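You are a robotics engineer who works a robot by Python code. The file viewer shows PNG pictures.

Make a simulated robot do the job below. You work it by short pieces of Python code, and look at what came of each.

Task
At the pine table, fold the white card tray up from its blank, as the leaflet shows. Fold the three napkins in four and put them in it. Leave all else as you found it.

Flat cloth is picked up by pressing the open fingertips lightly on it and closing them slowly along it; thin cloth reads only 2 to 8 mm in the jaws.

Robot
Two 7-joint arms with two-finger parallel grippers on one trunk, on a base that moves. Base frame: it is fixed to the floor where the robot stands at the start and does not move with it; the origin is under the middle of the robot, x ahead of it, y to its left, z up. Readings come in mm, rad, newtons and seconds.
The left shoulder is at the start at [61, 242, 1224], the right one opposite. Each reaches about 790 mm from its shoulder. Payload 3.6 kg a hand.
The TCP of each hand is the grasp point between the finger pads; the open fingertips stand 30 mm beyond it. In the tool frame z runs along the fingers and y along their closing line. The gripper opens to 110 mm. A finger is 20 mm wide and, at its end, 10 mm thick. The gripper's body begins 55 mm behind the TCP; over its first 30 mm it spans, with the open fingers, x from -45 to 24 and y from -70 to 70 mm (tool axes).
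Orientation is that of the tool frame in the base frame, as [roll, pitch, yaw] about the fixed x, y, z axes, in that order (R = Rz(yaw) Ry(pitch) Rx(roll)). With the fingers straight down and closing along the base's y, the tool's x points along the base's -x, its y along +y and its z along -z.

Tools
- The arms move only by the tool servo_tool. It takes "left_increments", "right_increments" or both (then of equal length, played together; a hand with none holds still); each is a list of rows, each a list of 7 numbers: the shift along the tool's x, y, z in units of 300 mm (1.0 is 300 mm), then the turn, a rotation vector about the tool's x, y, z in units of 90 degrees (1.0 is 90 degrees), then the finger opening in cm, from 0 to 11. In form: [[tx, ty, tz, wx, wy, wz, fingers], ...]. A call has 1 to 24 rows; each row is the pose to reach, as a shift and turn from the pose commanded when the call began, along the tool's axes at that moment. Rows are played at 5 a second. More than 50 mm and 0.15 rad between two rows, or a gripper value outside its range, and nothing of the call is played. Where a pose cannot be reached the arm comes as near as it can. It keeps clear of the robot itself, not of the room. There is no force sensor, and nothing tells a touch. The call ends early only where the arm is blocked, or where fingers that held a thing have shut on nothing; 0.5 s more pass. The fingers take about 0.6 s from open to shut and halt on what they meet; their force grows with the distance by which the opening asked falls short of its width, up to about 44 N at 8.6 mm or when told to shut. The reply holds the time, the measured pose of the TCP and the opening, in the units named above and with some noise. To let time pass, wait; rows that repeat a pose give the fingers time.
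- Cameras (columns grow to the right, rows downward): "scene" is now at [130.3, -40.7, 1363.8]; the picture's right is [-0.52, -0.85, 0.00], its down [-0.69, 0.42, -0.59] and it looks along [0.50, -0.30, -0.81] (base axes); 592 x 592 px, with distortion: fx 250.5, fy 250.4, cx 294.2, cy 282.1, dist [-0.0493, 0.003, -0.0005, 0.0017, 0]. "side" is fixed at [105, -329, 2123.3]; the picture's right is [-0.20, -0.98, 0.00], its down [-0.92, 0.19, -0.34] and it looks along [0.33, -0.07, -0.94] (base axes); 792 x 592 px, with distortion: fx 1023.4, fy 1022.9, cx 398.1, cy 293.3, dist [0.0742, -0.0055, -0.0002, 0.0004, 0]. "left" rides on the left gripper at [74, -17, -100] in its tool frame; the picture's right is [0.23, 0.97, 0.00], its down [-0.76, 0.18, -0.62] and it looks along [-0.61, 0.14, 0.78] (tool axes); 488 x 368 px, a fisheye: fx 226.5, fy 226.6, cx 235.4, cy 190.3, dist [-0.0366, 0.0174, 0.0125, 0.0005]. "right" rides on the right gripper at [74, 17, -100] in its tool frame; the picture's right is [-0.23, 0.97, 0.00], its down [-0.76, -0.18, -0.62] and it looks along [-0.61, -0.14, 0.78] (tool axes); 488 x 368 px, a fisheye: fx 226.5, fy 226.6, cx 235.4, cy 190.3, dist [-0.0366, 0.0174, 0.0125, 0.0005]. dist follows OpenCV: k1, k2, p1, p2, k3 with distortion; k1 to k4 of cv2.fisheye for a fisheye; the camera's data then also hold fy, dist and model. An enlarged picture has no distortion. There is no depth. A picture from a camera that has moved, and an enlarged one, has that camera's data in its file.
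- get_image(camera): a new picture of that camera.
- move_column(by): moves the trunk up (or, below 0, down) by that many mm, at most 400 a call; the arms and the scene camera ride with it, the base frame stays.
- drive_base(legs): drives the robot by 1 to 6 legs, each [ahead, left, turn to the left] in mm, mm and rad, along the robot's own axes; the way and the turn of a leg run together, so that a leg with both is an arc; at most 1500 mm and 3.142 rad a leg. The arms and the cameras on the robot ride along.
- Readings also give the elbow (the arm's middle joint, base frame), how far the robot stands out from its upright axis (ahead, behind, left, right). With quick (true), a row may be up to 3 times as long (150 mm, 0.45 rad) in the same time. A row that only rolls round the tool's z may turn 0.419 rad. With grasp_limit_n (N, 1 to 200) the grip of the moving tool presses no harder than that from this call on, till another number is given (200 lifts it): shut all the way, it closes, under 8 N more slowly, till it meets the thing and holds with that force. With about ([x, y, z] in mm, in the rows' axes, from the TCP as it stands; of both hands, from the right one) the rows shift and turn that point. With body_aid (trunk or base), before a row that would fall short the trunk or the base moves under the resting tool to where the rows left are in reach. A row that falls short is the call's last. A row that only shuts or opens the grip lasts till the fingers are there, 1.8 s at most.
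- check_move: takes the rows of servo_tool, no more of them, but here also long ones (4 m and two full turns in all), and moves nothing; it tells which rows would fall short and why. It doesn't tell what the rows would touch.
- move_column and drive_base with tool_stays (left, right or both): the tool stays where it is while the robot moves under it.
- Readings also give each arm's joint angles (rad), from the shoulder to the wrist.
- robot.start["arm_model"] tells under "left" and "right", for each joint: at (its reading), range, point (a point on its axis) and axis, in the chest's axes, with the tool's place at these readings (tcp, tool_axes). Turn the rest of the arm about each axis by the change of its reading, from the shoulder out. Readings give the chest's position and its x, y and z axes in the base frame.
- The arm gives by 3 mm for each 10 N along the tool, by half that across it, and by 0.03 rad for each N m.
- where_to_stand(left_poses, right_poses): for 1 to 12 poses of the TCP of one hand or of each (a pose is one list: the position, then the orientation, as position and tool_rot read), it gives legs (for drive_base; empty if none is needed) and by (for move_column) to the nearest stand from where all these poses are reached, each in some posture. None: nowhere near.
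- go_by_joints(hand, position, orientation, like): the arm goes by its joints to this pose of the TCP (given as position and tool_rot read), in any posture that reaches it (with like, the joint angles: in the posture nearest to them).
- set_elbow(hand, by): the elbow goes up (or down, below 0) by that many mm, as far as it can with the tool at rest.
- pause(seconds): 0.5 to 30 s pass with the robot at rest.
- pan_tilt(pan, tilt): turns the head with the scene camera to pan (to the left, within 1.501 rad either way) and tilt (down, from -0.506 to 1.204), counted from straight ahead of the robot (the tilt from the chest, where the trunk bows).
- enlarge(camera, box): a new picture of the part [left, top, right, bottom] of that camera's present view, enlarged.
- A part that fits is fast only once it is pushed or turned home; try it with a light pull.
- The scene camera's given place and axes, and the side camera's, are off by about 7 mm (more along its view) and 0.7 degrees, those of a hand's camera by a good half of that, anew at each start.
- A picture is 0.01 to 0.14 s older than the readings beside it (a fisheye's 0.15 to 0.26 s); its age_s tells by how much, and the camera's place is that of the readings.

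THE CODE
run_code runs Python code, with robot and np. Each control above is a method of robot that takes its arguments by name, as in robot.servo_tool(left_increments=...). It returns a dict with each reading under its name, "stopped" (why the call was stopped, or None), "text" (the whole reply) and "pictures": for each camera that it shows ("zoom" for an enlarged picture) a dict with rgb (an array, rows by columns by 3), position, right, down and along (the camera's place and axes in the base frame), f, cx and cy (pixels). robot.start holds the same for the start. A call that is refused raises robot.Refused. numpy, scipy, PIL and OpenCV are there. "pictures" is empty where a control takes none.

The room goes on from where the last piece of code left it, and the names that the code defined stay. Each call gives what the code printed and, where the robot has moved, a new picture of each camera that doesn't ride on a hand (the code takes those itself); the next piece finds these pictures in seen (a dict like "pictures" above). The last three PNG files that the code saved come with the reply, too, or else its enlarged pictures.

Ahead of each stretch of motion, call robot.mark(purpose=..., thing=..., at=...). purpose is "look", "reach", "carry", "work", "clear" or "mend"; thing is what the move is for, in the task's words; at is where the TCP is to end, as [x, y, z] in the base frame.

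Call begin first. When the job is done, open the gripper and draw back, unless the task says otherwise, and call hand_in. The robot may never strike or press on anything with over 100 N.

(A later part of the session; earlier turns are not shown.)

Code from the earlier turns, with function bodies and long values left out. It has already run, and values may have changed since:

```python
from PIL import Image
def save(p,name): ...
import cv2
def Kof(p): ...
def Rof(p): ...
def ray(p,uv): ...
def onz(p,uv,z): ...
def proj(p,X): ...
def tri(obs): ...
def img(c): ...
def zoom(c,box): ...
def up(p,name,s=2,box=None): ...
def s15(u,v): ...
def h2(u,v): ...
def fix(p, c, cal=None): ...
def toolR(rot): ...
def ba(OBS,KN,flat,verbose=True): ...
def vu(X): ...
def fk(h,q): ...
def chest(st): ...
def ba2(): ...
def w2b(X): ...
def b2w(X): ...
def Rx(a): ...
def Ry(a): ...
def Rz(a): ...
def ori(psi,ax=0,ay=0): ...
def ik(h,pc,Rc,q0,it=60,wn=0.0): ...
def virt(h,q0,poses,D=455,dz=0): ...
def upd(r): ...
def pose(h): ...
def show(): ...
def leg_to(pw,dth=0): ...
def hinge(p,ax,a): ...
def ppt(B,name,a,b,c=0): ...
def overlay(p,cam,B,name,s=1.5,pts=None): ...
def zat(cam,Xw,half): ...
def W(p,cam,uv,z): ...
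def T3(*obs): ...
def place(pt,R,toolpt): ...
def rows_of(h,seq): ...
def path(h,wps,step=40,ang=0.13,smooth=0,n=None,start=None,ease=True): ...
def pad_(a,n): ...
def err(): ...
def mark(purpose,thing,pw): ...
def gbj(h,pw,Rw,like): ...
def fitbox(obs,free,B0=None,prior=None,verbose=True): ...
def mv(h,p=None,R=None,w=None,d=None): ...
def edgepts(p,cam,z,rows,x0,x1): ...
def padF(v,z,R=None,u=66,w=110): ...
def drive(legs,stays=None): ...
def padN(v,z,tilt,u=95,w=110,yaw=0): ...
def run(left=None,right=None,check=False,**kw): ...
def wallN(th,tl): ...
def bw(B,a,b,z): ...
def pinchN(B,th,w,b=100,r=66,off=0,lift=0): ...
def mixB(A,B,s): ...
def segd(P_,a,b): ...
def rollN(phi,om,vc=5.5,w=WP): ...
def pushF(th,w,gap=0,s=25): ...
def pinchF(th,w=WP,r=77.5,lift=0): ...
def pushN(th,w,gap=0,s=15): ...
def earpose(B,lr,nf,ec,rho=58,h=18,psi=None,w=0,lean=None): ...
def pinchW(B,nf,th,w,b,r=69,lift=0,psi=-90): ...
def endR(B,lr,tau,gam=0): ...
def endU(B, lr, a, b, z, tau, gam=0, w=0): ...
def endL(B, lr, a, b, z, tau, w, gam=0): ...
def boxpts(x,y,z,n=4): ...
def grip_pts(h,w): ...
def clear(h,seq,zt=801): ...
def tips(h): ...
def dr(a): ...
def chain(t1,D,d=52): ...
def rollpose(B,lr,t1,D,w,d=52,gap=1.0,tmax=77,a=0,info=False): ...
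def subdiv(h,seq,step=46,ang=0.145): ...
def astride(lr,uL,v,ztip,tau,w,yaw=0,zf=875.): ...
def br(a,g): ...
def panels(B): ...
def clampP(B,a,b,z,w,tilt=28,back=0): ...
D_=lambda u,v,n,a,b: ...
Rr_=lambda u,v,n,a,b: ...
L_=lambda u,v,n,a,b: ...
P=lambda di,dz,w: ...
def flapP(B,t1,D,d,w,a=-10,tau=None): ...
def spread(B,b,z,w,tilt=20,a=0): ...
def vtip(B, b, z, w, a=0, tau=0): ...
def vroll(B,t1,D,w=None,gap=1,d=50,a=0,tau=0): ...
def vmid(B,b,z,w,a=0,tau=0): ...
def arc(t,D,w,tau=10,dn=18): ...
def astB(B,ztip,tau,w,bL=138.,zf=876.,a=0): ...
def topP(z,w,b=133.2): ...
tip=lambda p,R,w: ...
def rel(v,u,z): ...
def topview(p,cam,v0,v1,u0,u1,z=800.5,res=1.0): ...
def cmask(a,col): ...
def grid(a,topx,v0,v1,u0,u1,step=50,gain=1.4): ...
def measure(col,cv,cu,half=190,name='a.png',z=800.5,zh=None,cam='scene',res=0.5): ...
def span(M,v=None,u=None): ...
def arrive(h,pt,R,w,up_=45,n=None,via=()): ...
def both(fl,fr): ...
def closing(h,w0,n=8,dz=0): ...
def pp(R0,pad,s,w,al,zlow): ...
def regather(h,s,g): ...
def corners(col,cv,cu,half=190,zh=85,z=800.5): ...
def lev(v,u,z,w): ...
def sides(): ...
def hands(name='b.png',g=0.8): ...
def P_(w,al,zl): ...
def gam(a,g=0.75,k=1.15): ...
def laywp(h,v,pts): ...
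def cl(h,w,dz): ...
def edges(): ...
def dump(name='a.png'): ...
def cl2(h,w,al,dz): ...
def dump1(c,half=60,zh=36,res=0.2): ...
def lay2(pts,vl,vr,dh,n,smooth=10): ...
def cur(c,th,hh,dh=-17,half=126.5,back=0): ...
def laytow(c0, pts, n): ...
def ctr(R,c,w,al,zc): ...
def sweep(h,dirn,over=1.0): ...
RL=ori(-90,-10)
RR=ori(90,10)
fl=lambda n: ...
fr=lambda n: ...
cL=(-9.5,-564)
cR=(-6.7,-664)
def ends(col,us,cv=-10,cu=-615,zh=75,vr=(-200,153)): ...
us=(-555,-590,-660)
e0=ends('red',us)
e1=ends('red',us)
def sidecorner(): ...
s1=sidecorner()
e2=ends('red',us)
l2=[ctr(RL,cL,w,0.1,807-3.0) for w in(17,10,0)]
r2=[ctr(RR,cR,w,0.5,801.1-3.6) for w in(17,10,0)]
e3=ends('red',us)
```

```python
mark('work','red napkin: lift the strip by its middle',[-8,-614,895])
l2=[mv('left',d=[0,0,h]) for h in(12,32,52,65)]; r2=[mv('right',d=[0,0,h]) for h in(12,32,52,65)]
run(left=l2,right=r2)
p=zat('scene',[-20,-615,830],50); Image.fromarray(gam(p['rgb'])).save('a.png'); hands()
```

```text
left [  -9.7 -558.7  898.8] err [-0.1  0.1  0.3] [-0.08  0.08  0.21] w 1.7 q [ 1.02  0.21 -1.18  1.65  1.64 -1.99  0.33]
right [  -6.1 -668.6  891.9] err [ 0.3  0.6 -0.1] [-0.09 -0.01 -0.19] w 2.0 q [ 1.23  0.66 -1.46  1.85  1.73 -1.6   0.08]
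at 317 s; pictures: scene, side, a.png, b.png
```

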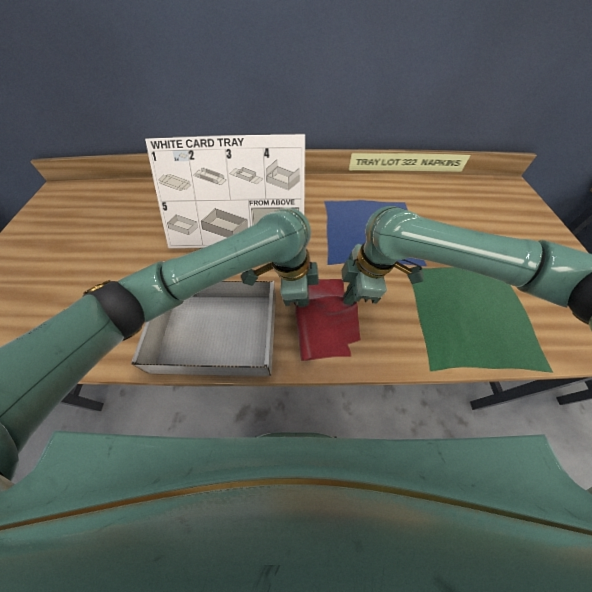

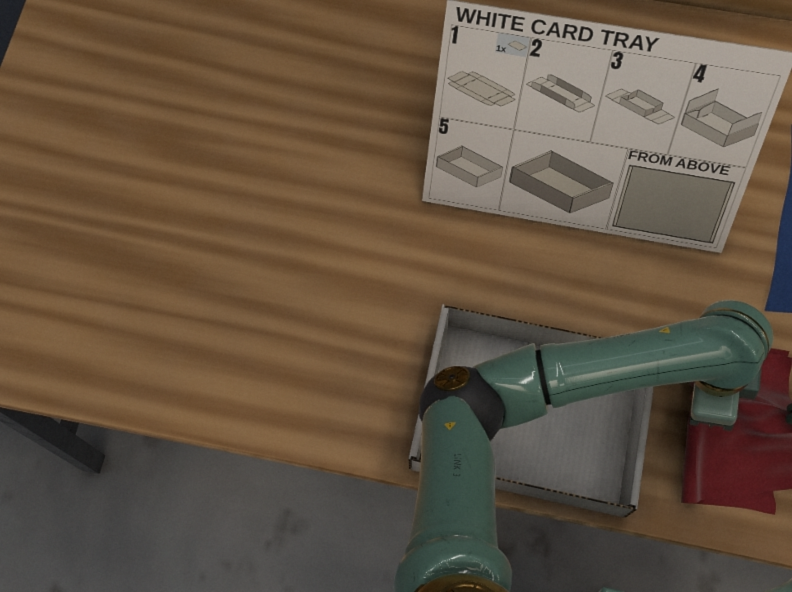

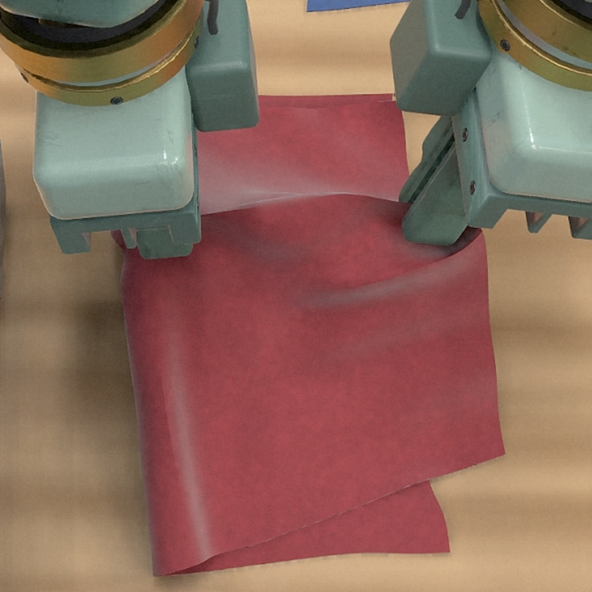

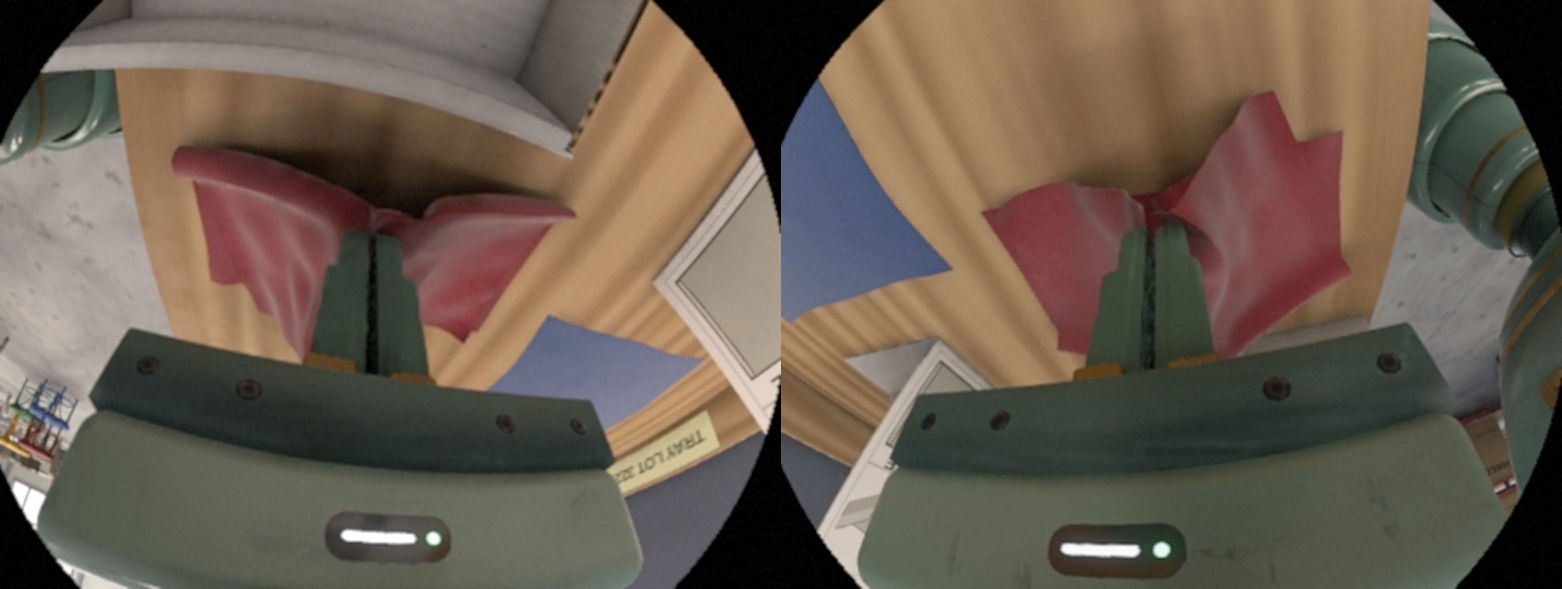

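```python
pz=zoom('right',[170,70,300,180]); A=cv2.resize(gam(pz['rgb'],0.55),None,fx=1.5,fy=1.5)
pz=zoom('left',[170,80,300,190]); B=cv2.resize(gam(pz['rgb'],0.55),None,fx=1.5,fy=1.5)
Image.fromarray(np.hstack([B,A])).save('b.png')
```

```text
at 317 s; pictures: b.png
```

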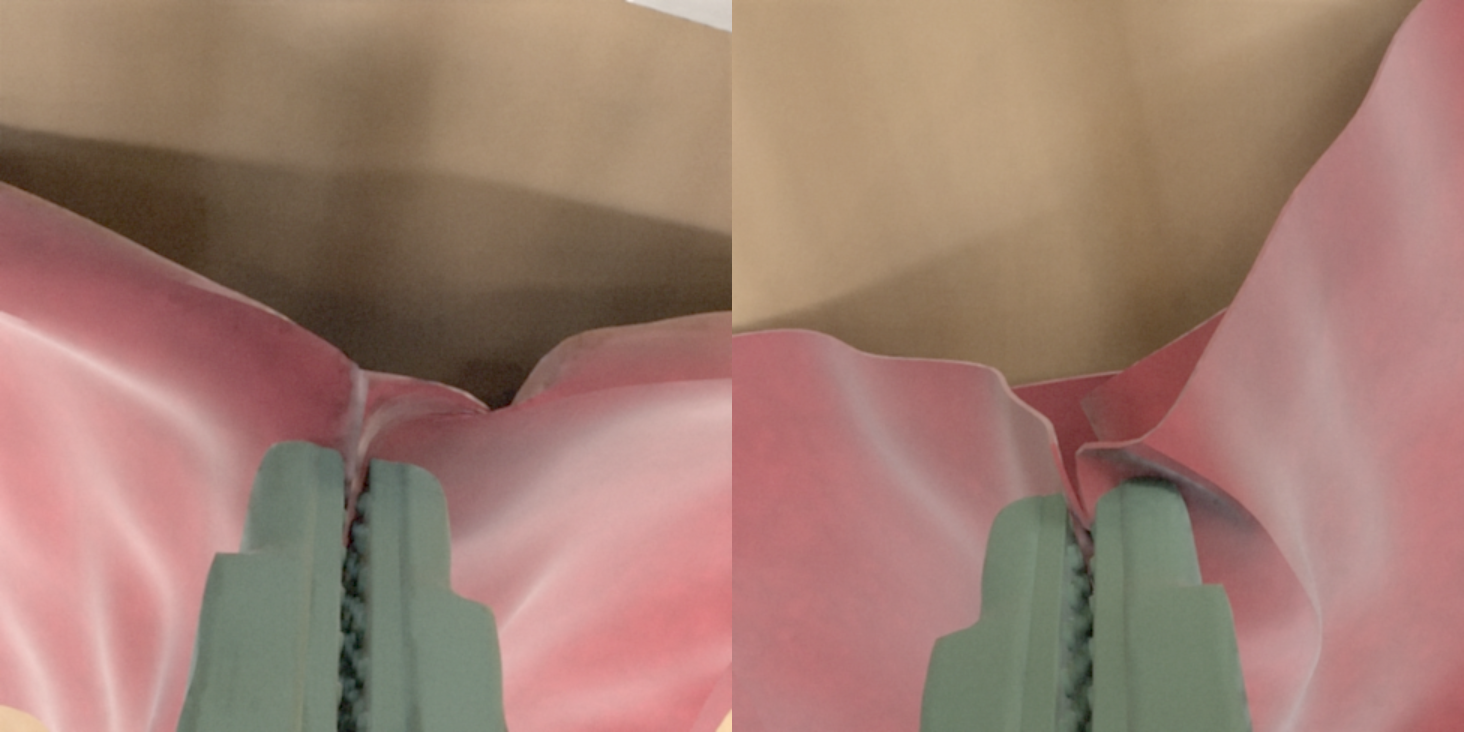

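```python
mark('mend','red napkin: set the strip down and undo the pinch',[-8,-614,832])
l2=[ctr(RL,cL,0,0.1,807+d) for d in(48,34,22,11,3,-2.0)]; r2=[ctr(RR,cR,0,0.4,801.1+d) for d in(48,34,22,11,3,-2.6)]
run(left=l2,right=r2)
M=measure('red',-10,-640,half=190,name='a.png'); hands()
```

```text
left [  -9.5 -558.5  836.9] err [0.1 0.3 2.4] [-0.26 -0.1   0.19] w 1.7 q [ 0.91  0.19 -1.2   1.53  1.45 -1.83  0.16]
right [  -6.1 -668.6  829.6] err [0.4 0.6 1.6] [-0.03  0.03  0.03] w 2.0 q [ 1.11  0.62 -1.48  1.73  1.58 -1.48 -0.04]
red area 23127 centre [ -25.2 -620.8] {'NL': [-127.5, -563.0], 'NR': [-115.0, -672.5], 'FL': [106.0, -580.5], 'FR': [104.0, -671.5]}
at 318 s; pictures: scene, side, a.png, b.png
```

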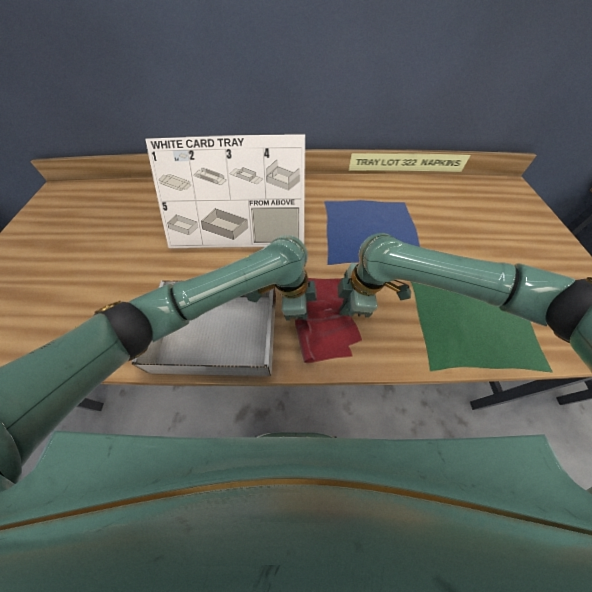

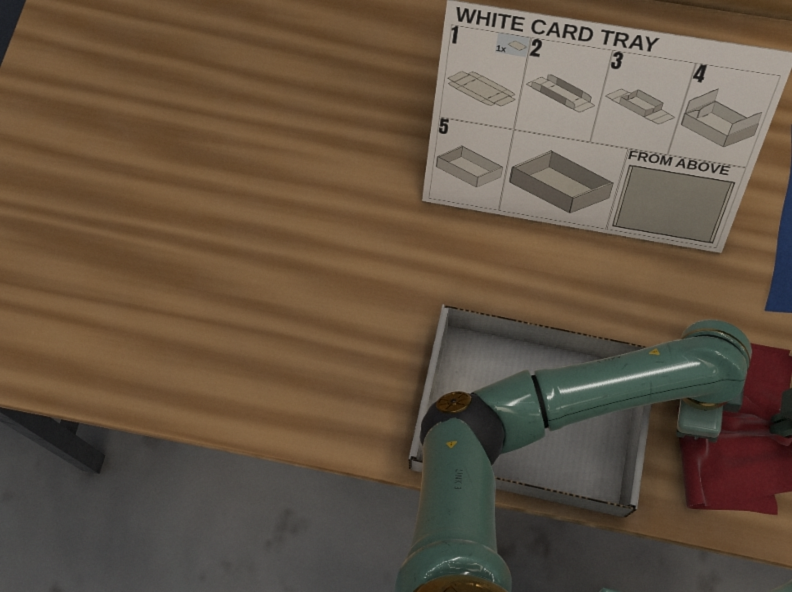

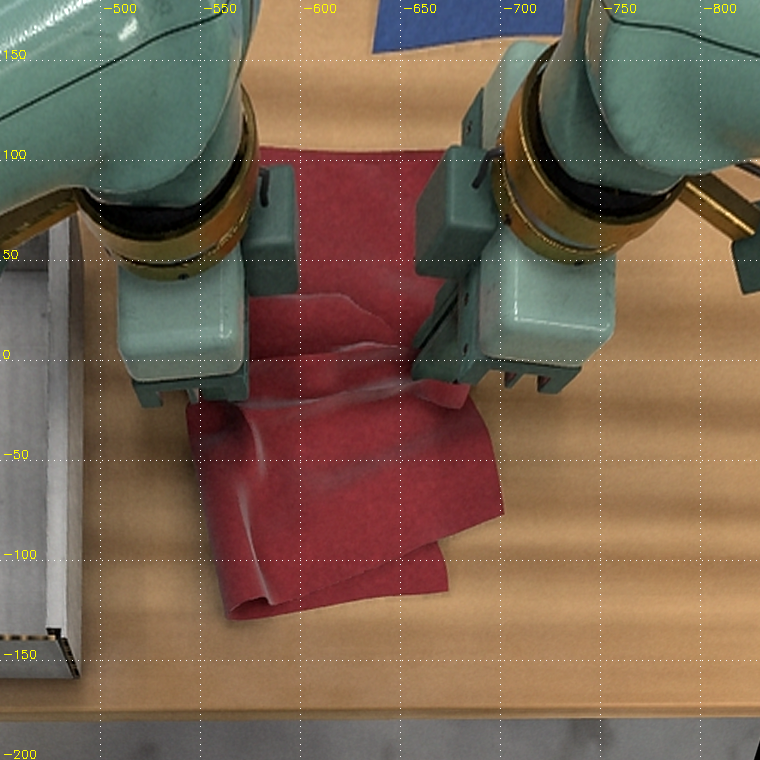

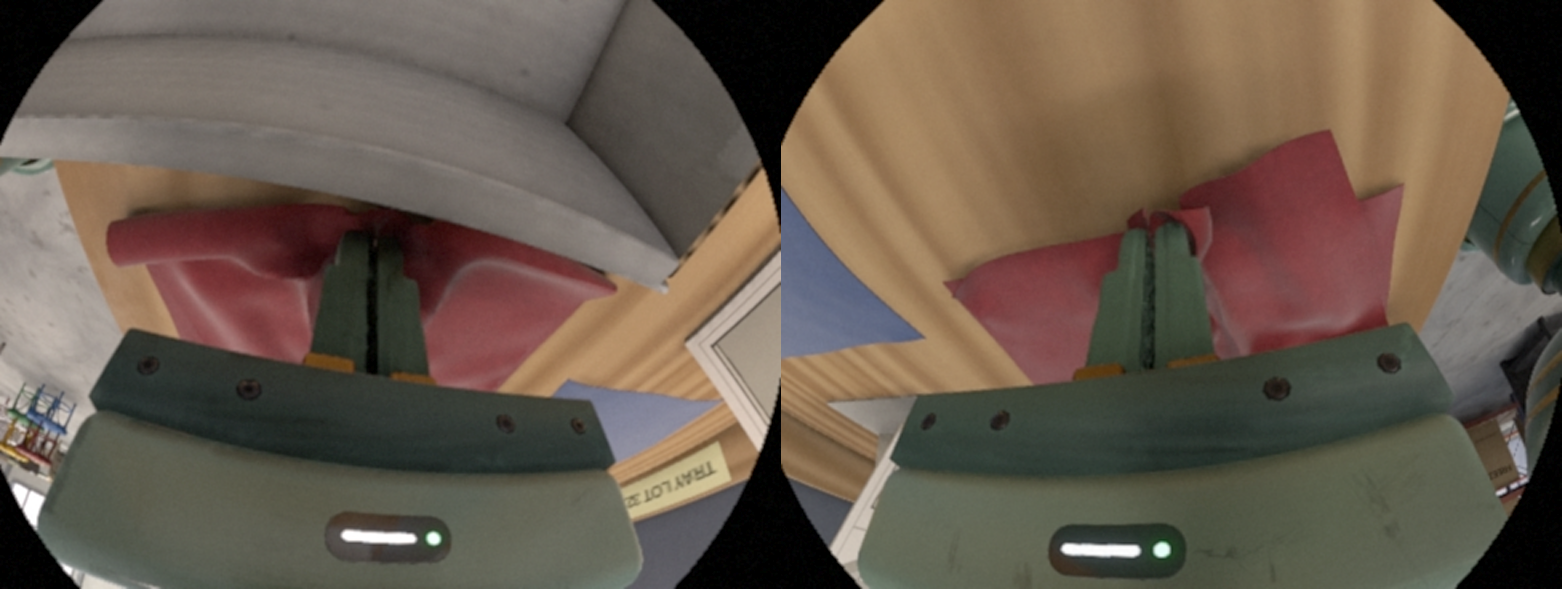

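```python
mark('mend','red napkin: set a fingertip on each end of the strip',[0,-638,832])
RL0=ori(-90); RR0=ori(90)
l2=[ctr(RL,cL,16,0.1,807+2)]+path('left',[(np.array([-20,-556,882.]),RL,16),(np.array([-86,-570,884.]),ori(-90,-6),8),(np.array([-88,-640,870.]),RL0,0),(np.array([-88,-640,840.]),RL0,0)],n=8,smooth=14,start=ctr(RL,cL,16,0.1,807+2))
r2=[ctr(RR,cR,16,0.4,801.1+2)]+path('right',[(np.array([8,-672,877.]),RR,16),(np.array([84,-668,879.]),ori(90,6),8),(np.array([86,-632,865.]),RR0,0),(np.array([86,-632,834.]),RR0,0)],n=8,smooth=14,start=ctr(RR,cR,16,0.4,801.1+2))
for a,b in zip(l2,r2): print(a[0].round(0),round(a[2]),b[0].round(0))
l2=[(p,R,16 if i<3 else 0) for i,(p,R,w) in enumerate(l2)]; r2=[(p,R,16 if i<3 else 0) for i,(p,R,w) in enumerate(r2)]
run(left=l2,right=r2)
M=measure('red',-10,-640,half=190,name='a.png'); hands()
```

```text
[ -10. -559.  839.] 16 [  -6. -669.  833.]
[ -15. -557.  862.] 16 [   0. -670.  853.]
[ -26. -557.  880.] 15 [   9. -672.  872.]
[ -52. -563.  883.] 12 [  31. -671.  878.]
[ -79. -570.  883.] 9 [  57. -669.  878.]
[ -87. -594.  879.] 5 [  80. -665.  877.]
[ -87. -621.  874.] 2 [  85. -645.  870.]
[ -88. -639.  863.] 0 [  86. -633.  855.]
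[ -88. -640.  840.] 0 [  86. -632.  834.]
left [ -87.6 -639.7  840.3] err [0.4 0.3 0.3] [ 0.    0.21 -0.02] w 0.0 q [ 0.96 -0.08 -1.42  1.47  1.52 -2.05  0.57]
right [  86.4 -632.   833.7] err [ 0.4 -0.  -0.3] [-0.11  0.21  0.13] w 0.0 q [ 1.24  0.28 -1.5   1.2   1.68 -1.64 -0.13]
red area 7329 centre [ -84.7 -594.3] {'NL': [-132.0, -555.5], 'NR': [-117.5, -670.0], 'FL': [-46.5, -543.5], 'FR': [-23.5, -626.0]}
at 320 s; pictures: scene, side, a.png, b.png
```

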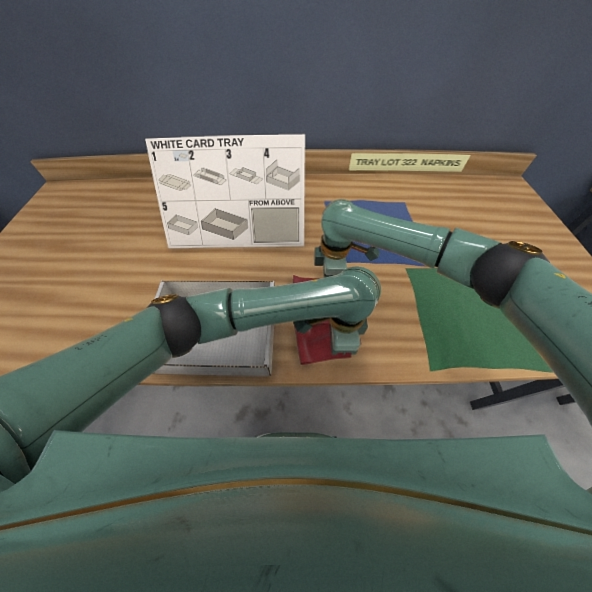

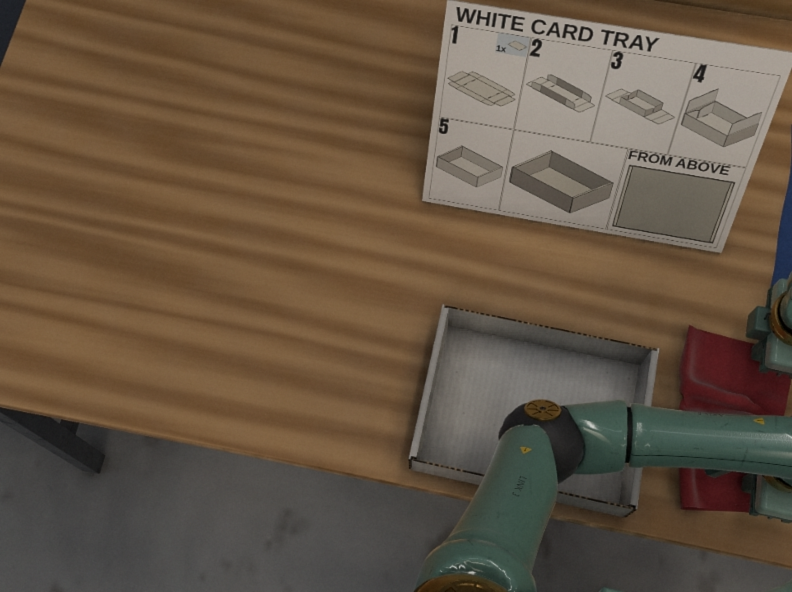

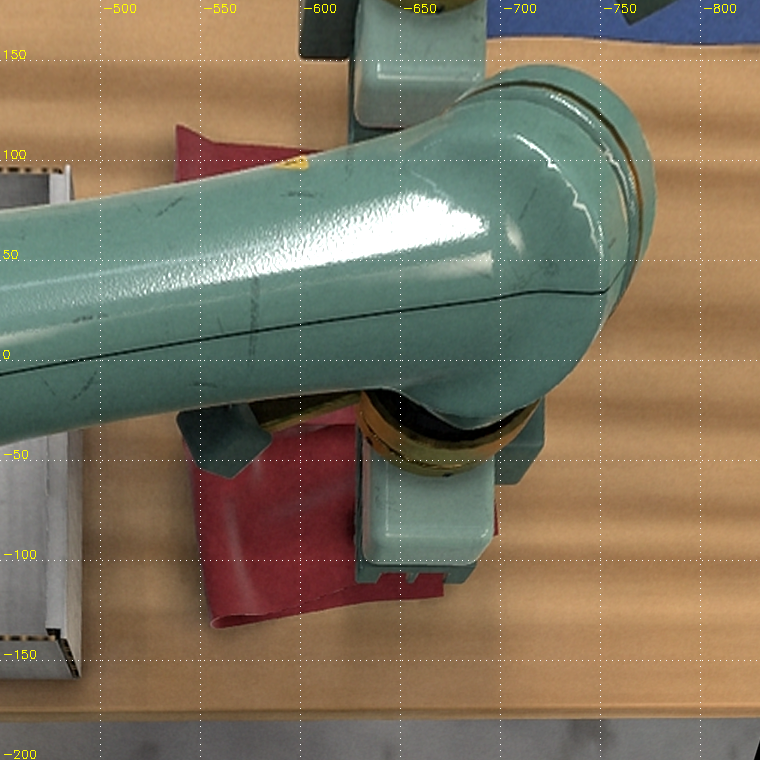

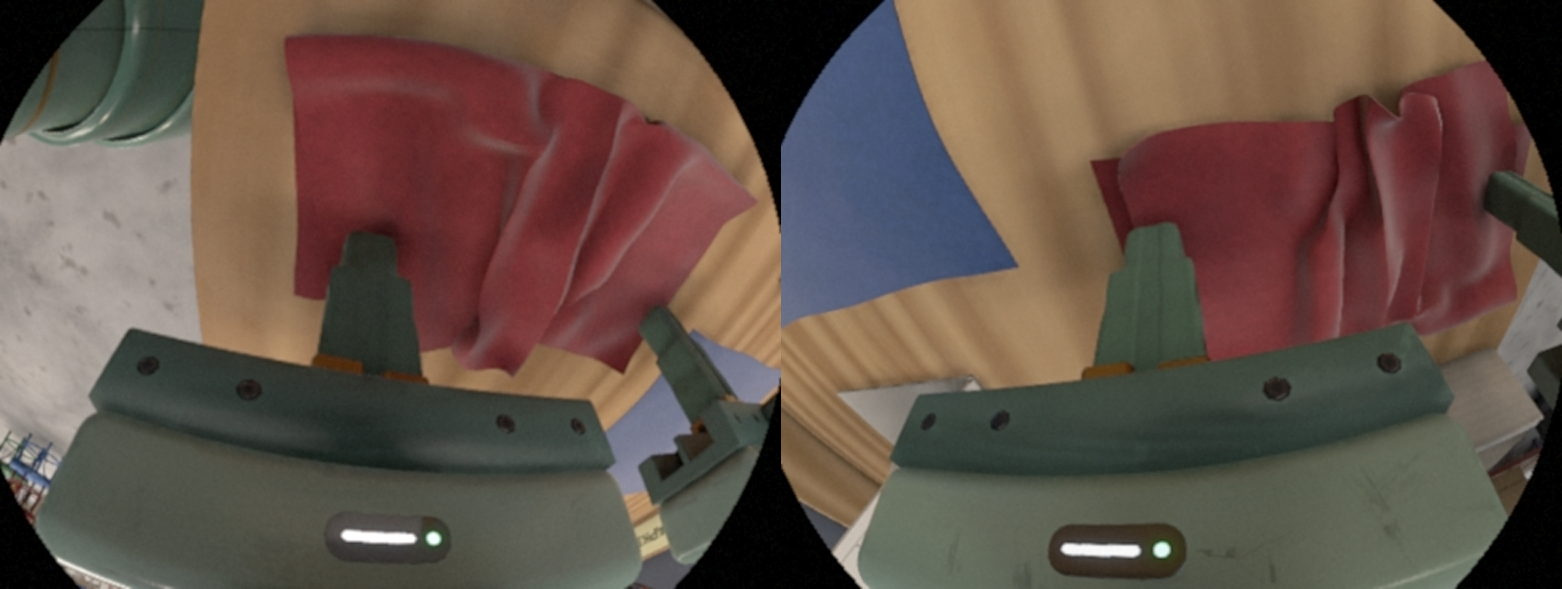

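```python
mark('mend','red napkin: stretch the strip flat',[-10,-634,831])
ts=[0,0.12,0.3,0.5,0.7,0.88,1]
l2=[(np.array([-88-50*t,-640+5*t,834.2]),RL0,0) for t in ts]; r2=[(np.array([86+33*t,-632,827.6]),RR0,0) for t in ts]
run(left=l2,right=r2)
M=measure('red',-10,-640,half=190,name='a.png'); hands()
p=zat('side',[-10,-600,805],150); Image.fromarray(gam(p['rgb'])).save('c.png')
```

```text
left [-138.4 -634.5  835.3] err [-0.4  0.5  1.1] [-0.11  0.09  0.04] w 0.0 q [ 0.91 -0.04 -1.49  1.63  1.52 -2.1   0.74]
right [ 118.4 -631.2  829.8] err [-0.6  0.8  2.2] [-0.11  0.21  0.13] w 0.0 q [ 1.25  0.18 -1.47  0.97  1.68 -1.61 -0.28]
red area 14153 centre [  77.7 -607. ] {'NL': [19.5, -551.5], 'NR': [43.5, -679.0], 'FL': [137.5, -539.0], 'FR': [131.5, -677.0]}
at 322 s; pictures: scene, side, a.png, b.png, c.png
```

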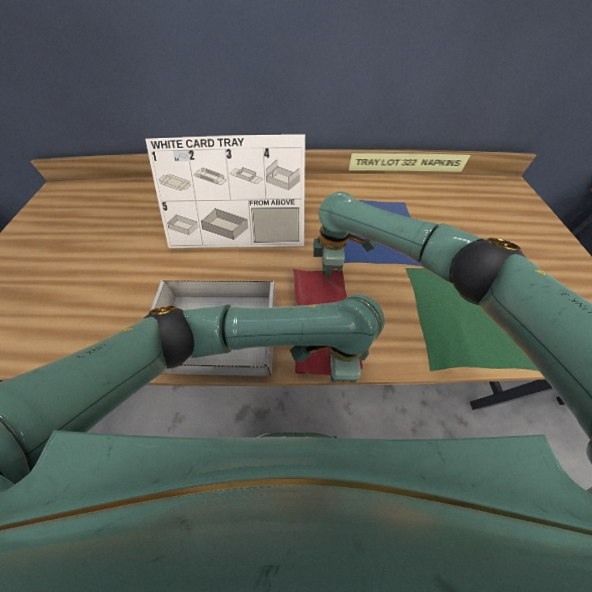

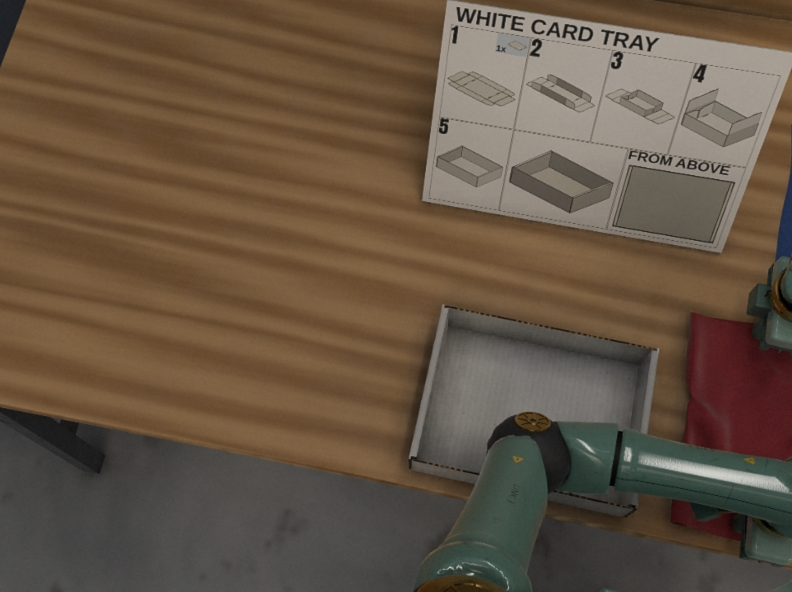

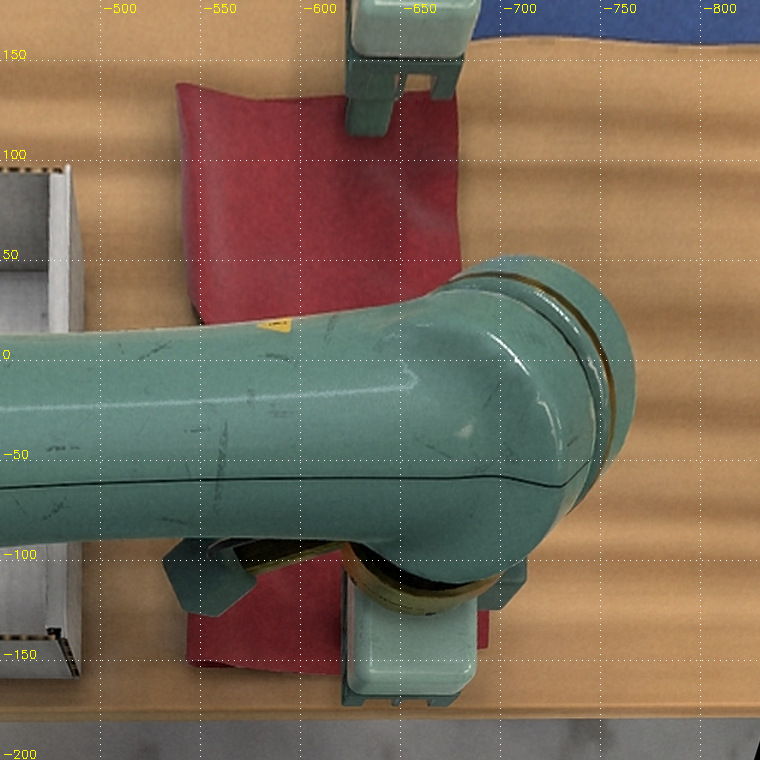

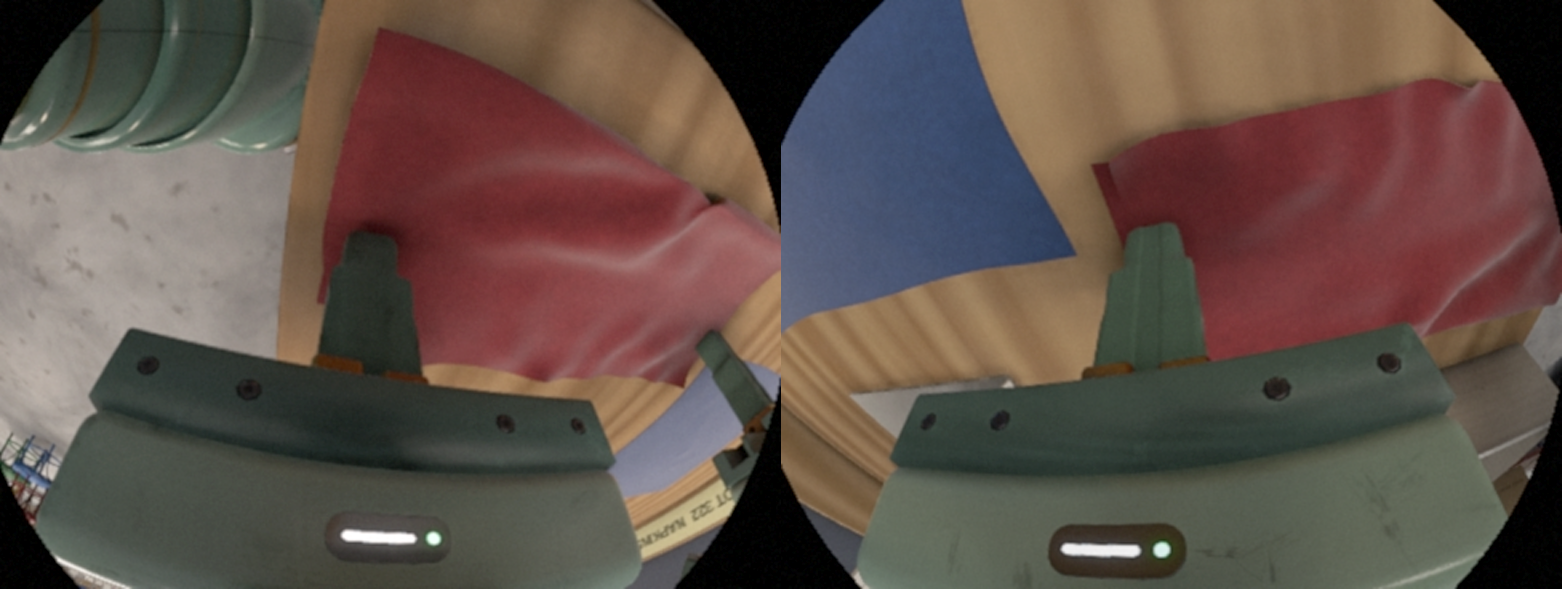

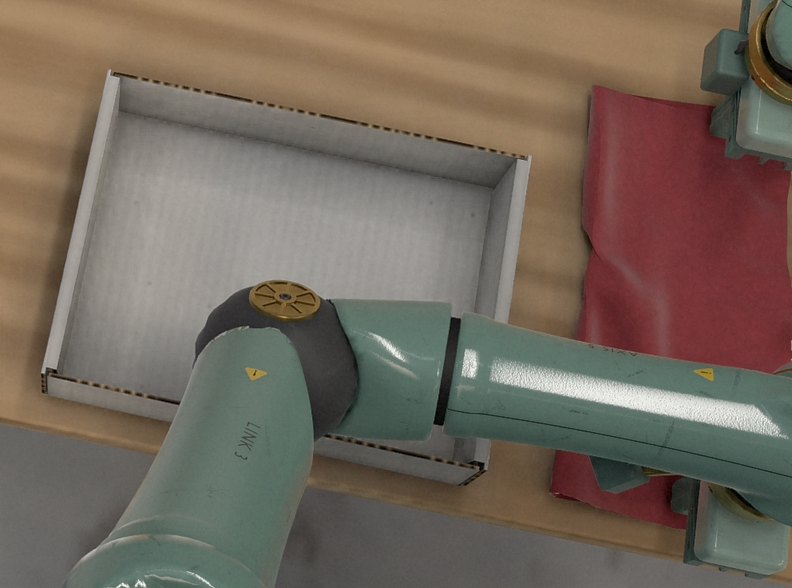

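```python
mark('reach','red napkin: the centre of the strip',[-11,-614,848])
l2=path('left',[(np.array([-134,-633,862.]),RL0,10),(np.array([-22,-616,868.]),RL0,70),(np.array([-11,-615,850.]),RL0,70)],n=9,smooth=14)
r2=path('right',[(np.array([118,-645,860.]),RR0,0),(np.array([105,-760,875.]),RR0,0),(np.array([-8,-895,872.]),RR0,0),(np.array([-13,-903,850.]),RR0,0)],n=9,smooth=25,step=45)
l2[0]=(l2[0][0],l2[0][1],0); l2=[(p,R,w if w==0 else max(w,12)) for p,R,w in l2]
l2=[mv('left',d=[0,0,8])]+l2; r2=[mv('right',d=[0,0,8])]+r2
print([np.linalg.norm(b[0]-a[0]).round() for a,b in zip(r2[:-1],r2[1:])])
run(left=l2,right=r2)
M=measure('red',-10,-640,half=190,name='a.png'); hands()
print(ends('red',(-560,-600,-620,-660)).tolist())
p=zat('side',[-10,-600,805],150); Image.fromarray(gam(p['rgb'])).save('c.png')
```

```text
[np.float64(25.0), np.float64(34.0), np.float64(40.0), np.float64(41.0), np.float64(43.0), np.float64(43.0), np.float64(40.0), np.float64(35.0), np.float64(29.0)]
left [ -10.7 -614.5  850.2] err [0.3 0.5 0.2] [-0.11 -0.09 -0.02] w 70.0 q [ 1.03 -0.05 -1.31  1.3   1.52 -2.    0.33]
right [ -12.8 -902.7  849.8] err [ 0.2  0.3 -0.2] [-0.11 -0.03  0.01] w 0.0 q [ 1.11  1.12 -1.42  1.78  1.67 -1.5  -0.44]
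red area 25743 centre [ -56.2 -610.1] {'NL': [-149.5, -541.5], 'NR': [-141.5, -690.5], 'FL': [76.5, -553.5], 'FR': [36.5, -682.5]}
[[-151.8, 78.0], [-151.5, 71.6], [-151.5, -14.5], [-153.5, 3.5]]
at 325 s; pictures: scene, side, a.png, b.png, c.png
```

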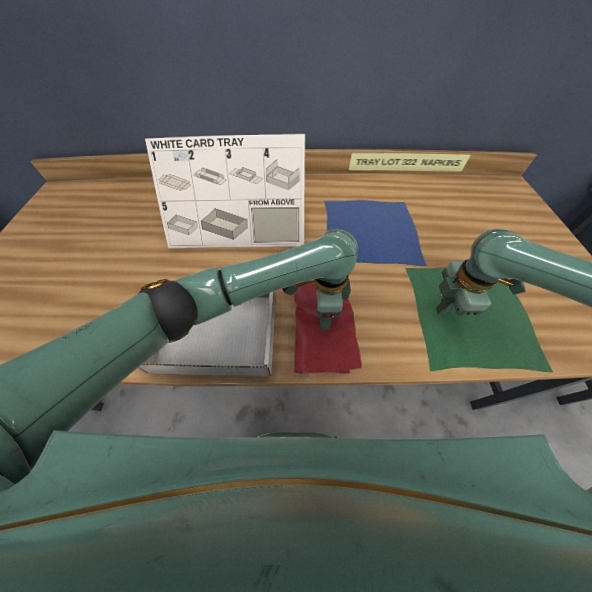

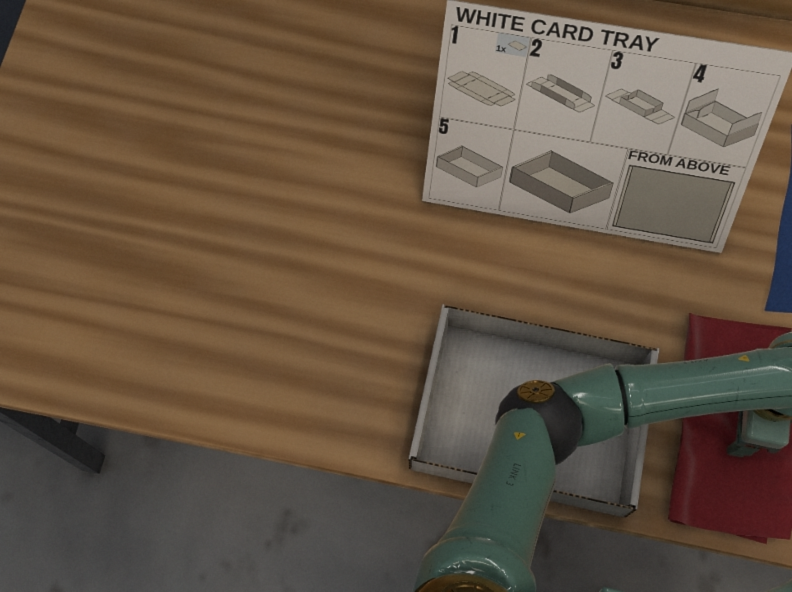

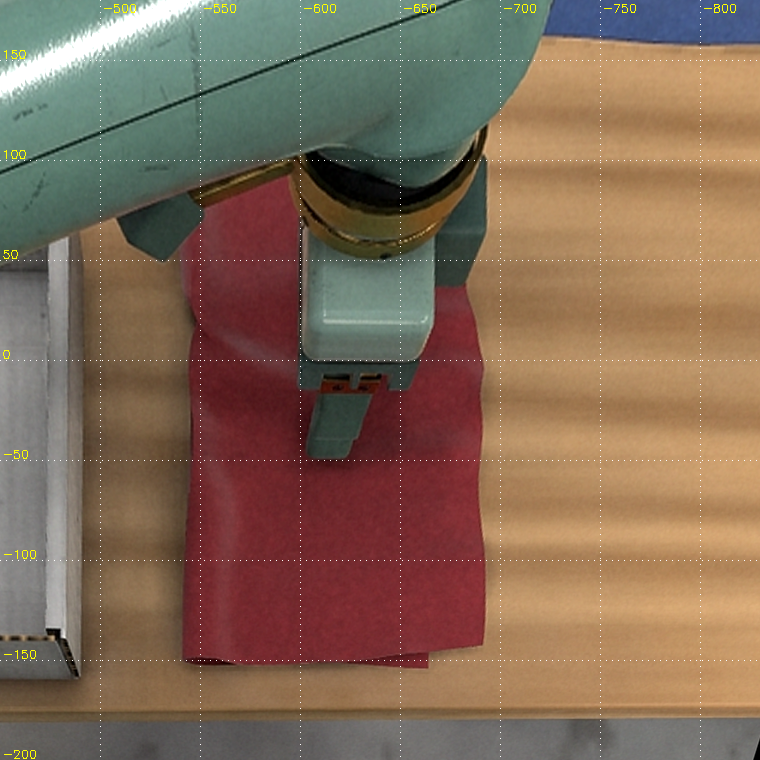

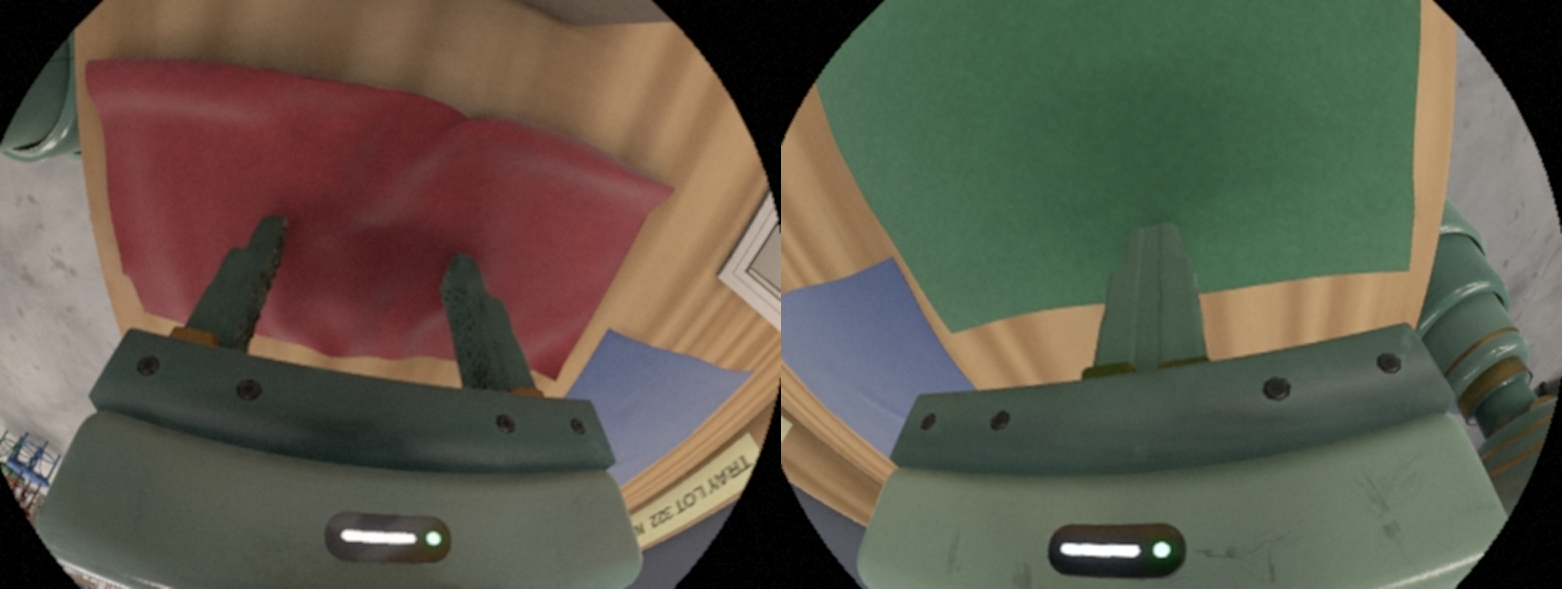

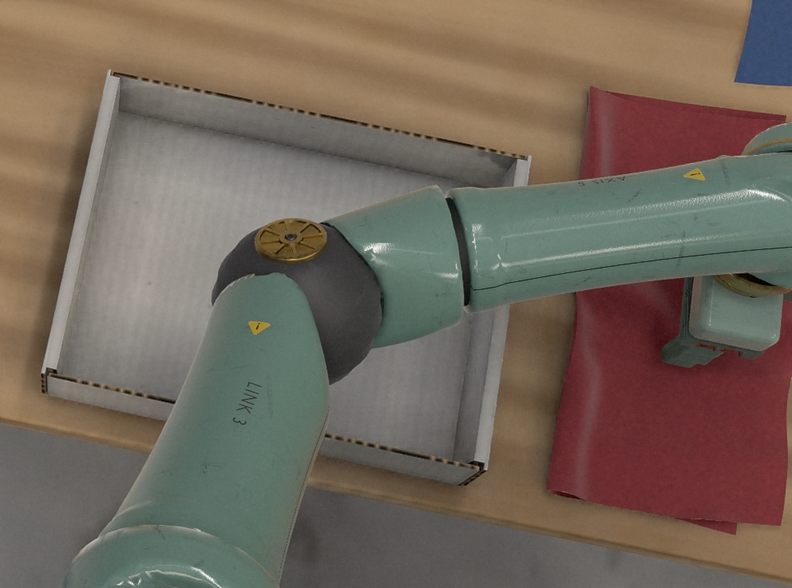

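```python
mark('mend','red napkin: nudge the upper corner back over the lower one',[-130,-669,834])
l2=path('left',[(np.array([-30,-625,858.]),RL0,50),(np.array([-120,-690,856.]),RL0,0),(np.array([-125,-692,840.]),RL0,0)],n=6,smooth=10)
l2=[(p,R,w if w>=12 else 0) for p,R,w in l2]
l2+=[(np.array(p,float),RL0,0) for p in[(-125,-692,833.4),(-126,-686,833.4),(-128,-678,833.4),(-130,-669,833.4)]]
run(left=l2)
hands(); p=zat('side',[-60,-620,805],110); Image.fromarray(gam(p['rgb'])).save('c.png')
```

```text
left [-130.4 -669.7  834.6] err [-0.4 -0.7  1.2] [-0.11 -0.21  0.15] w 0.0 q [ 0.92 -0.16 -1.48  1.48  1.48 -2.06  0.68]
right [ -13.2 -902.8  850.2] err [-0.2  0.2  0.2] [-0.11  0.09 -0.05] w 0.0 q [ 1.11  1.12 -1.42  1.78  1.67 -1.5  -0.44]
at 327 s; pictures: scene, side, b.png, c.png
```

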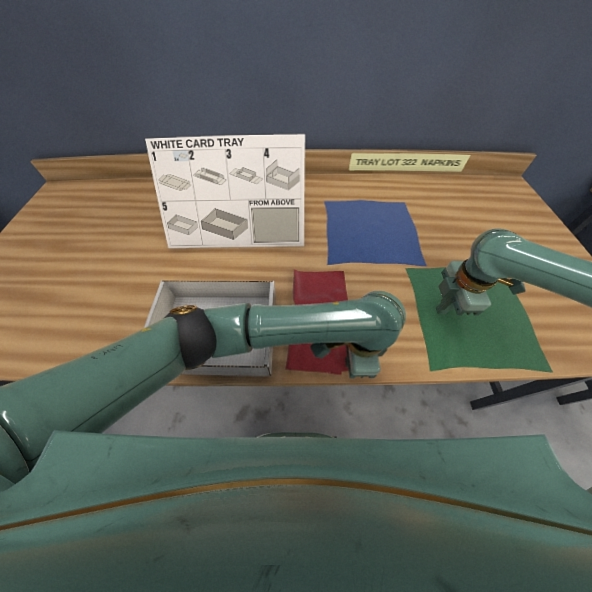

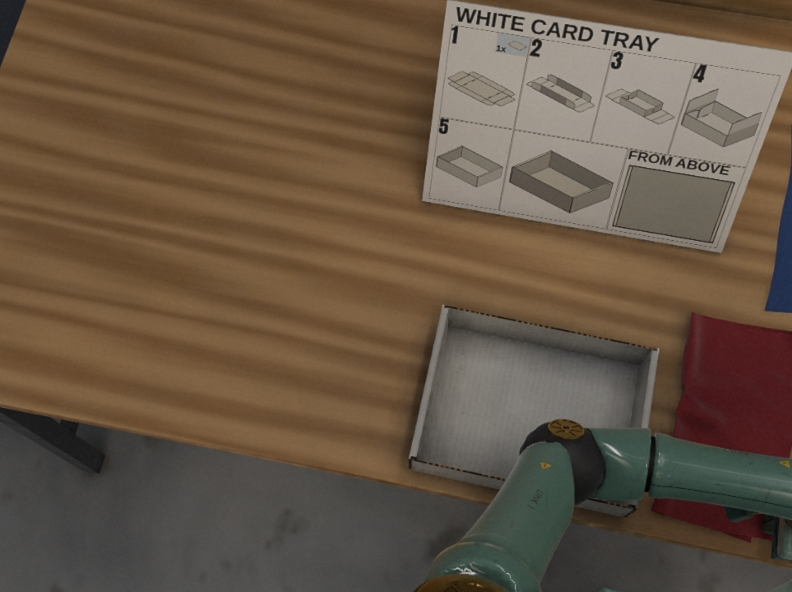

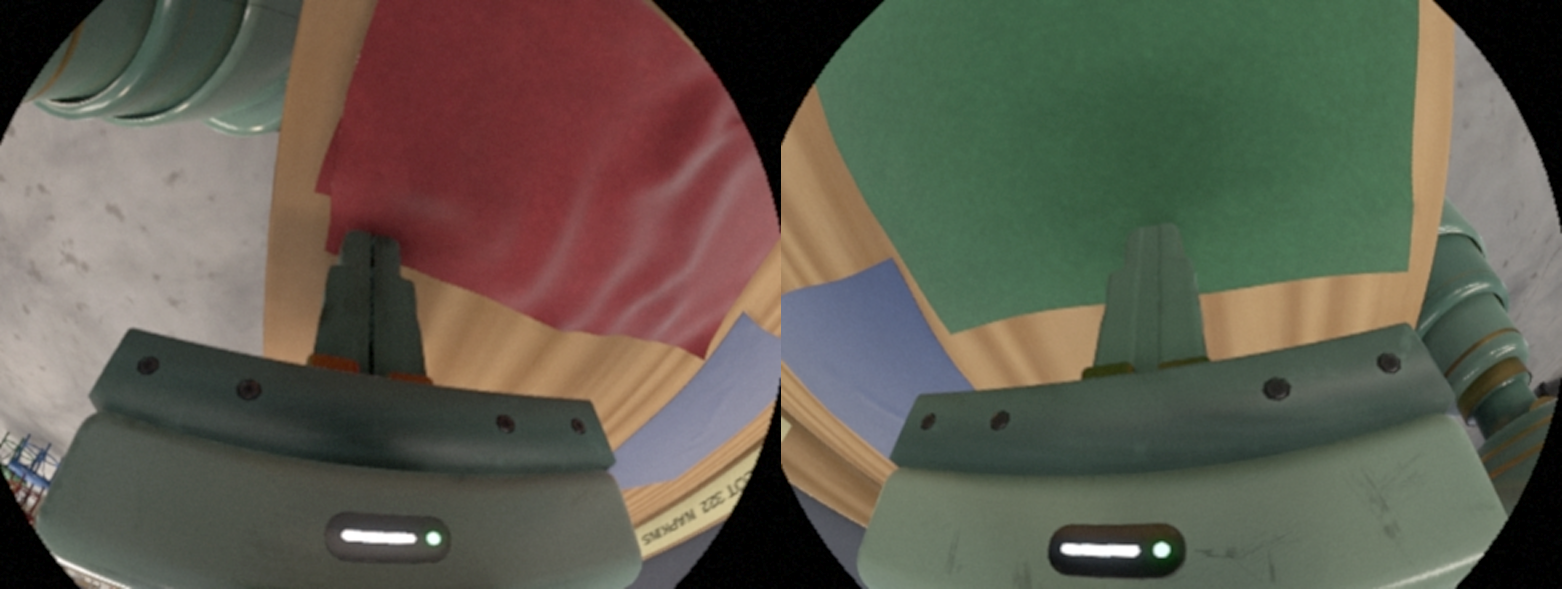

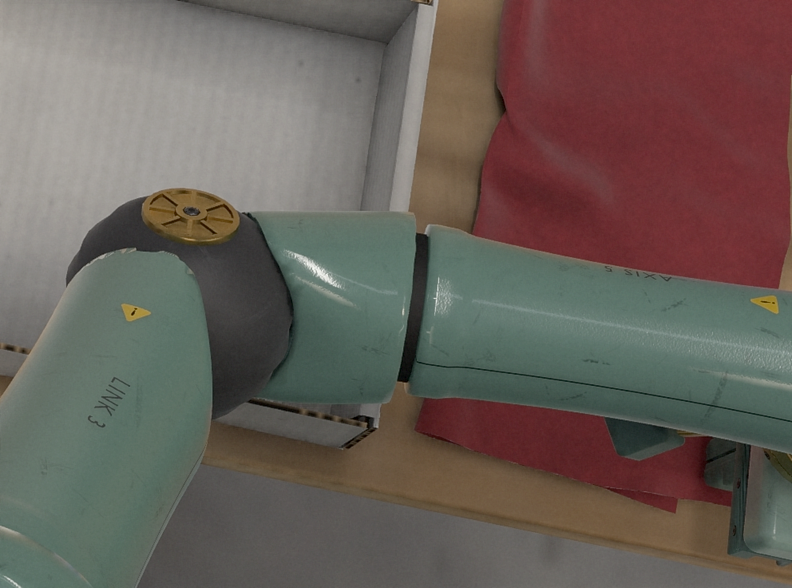

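```python
mark('reach','red napkin: the centre of the strip',[-7,-603,848])
RL0=ori(-93.5)
l2=[mv('left',d=[0,0,8])]
l2+=path('left',[(np.array([-124,-666,862.]),RL0,0),(np.array([-18,-608,866.]),RL0,70),(np.array([-7,-603,850.]),RL0,70)],n=6,smooth=12,start=l2[0])
l2=[(p,R,w if w>=12 else 0) for p,R,w in l2]
run(left=l2)
def tv(cam,c,v0,v1,u0,u1,zh,z=802,res=0.5):
    p=zat(cam,list(c)+[z],zh); a,toW,topx=topview(p,cam,v0,v1,u0,u1,z,res); return grid(gam(a),topx,v0,v1,u0,u1)
Image.fromarray(np.hstack([tv('scene',(-10,-605),-180,170,-720,-490,80),tv('side',(-10,-605),-180,170,-720,-490,150)])).save('a.png'); hands()
```

```text
left [  -6.8 -602.8  850.1] err [0.2 0.2 0.1] [ 0.01  0.21 -0.02] w 70.0 q [ 1.02 -0.02 -1.29  1.32  1.53 -2.02  0.26]
right [ -13.  -902.6  850.3] err [-0.   0.4  0.3] [-0.11  0.09 -0.05] w 0.0 q [ 1.11  1.12 -1.42  1.78  1.67 -1.5  -0.44]
at 329 s; pictures: scene, side, a.png, b.png
```

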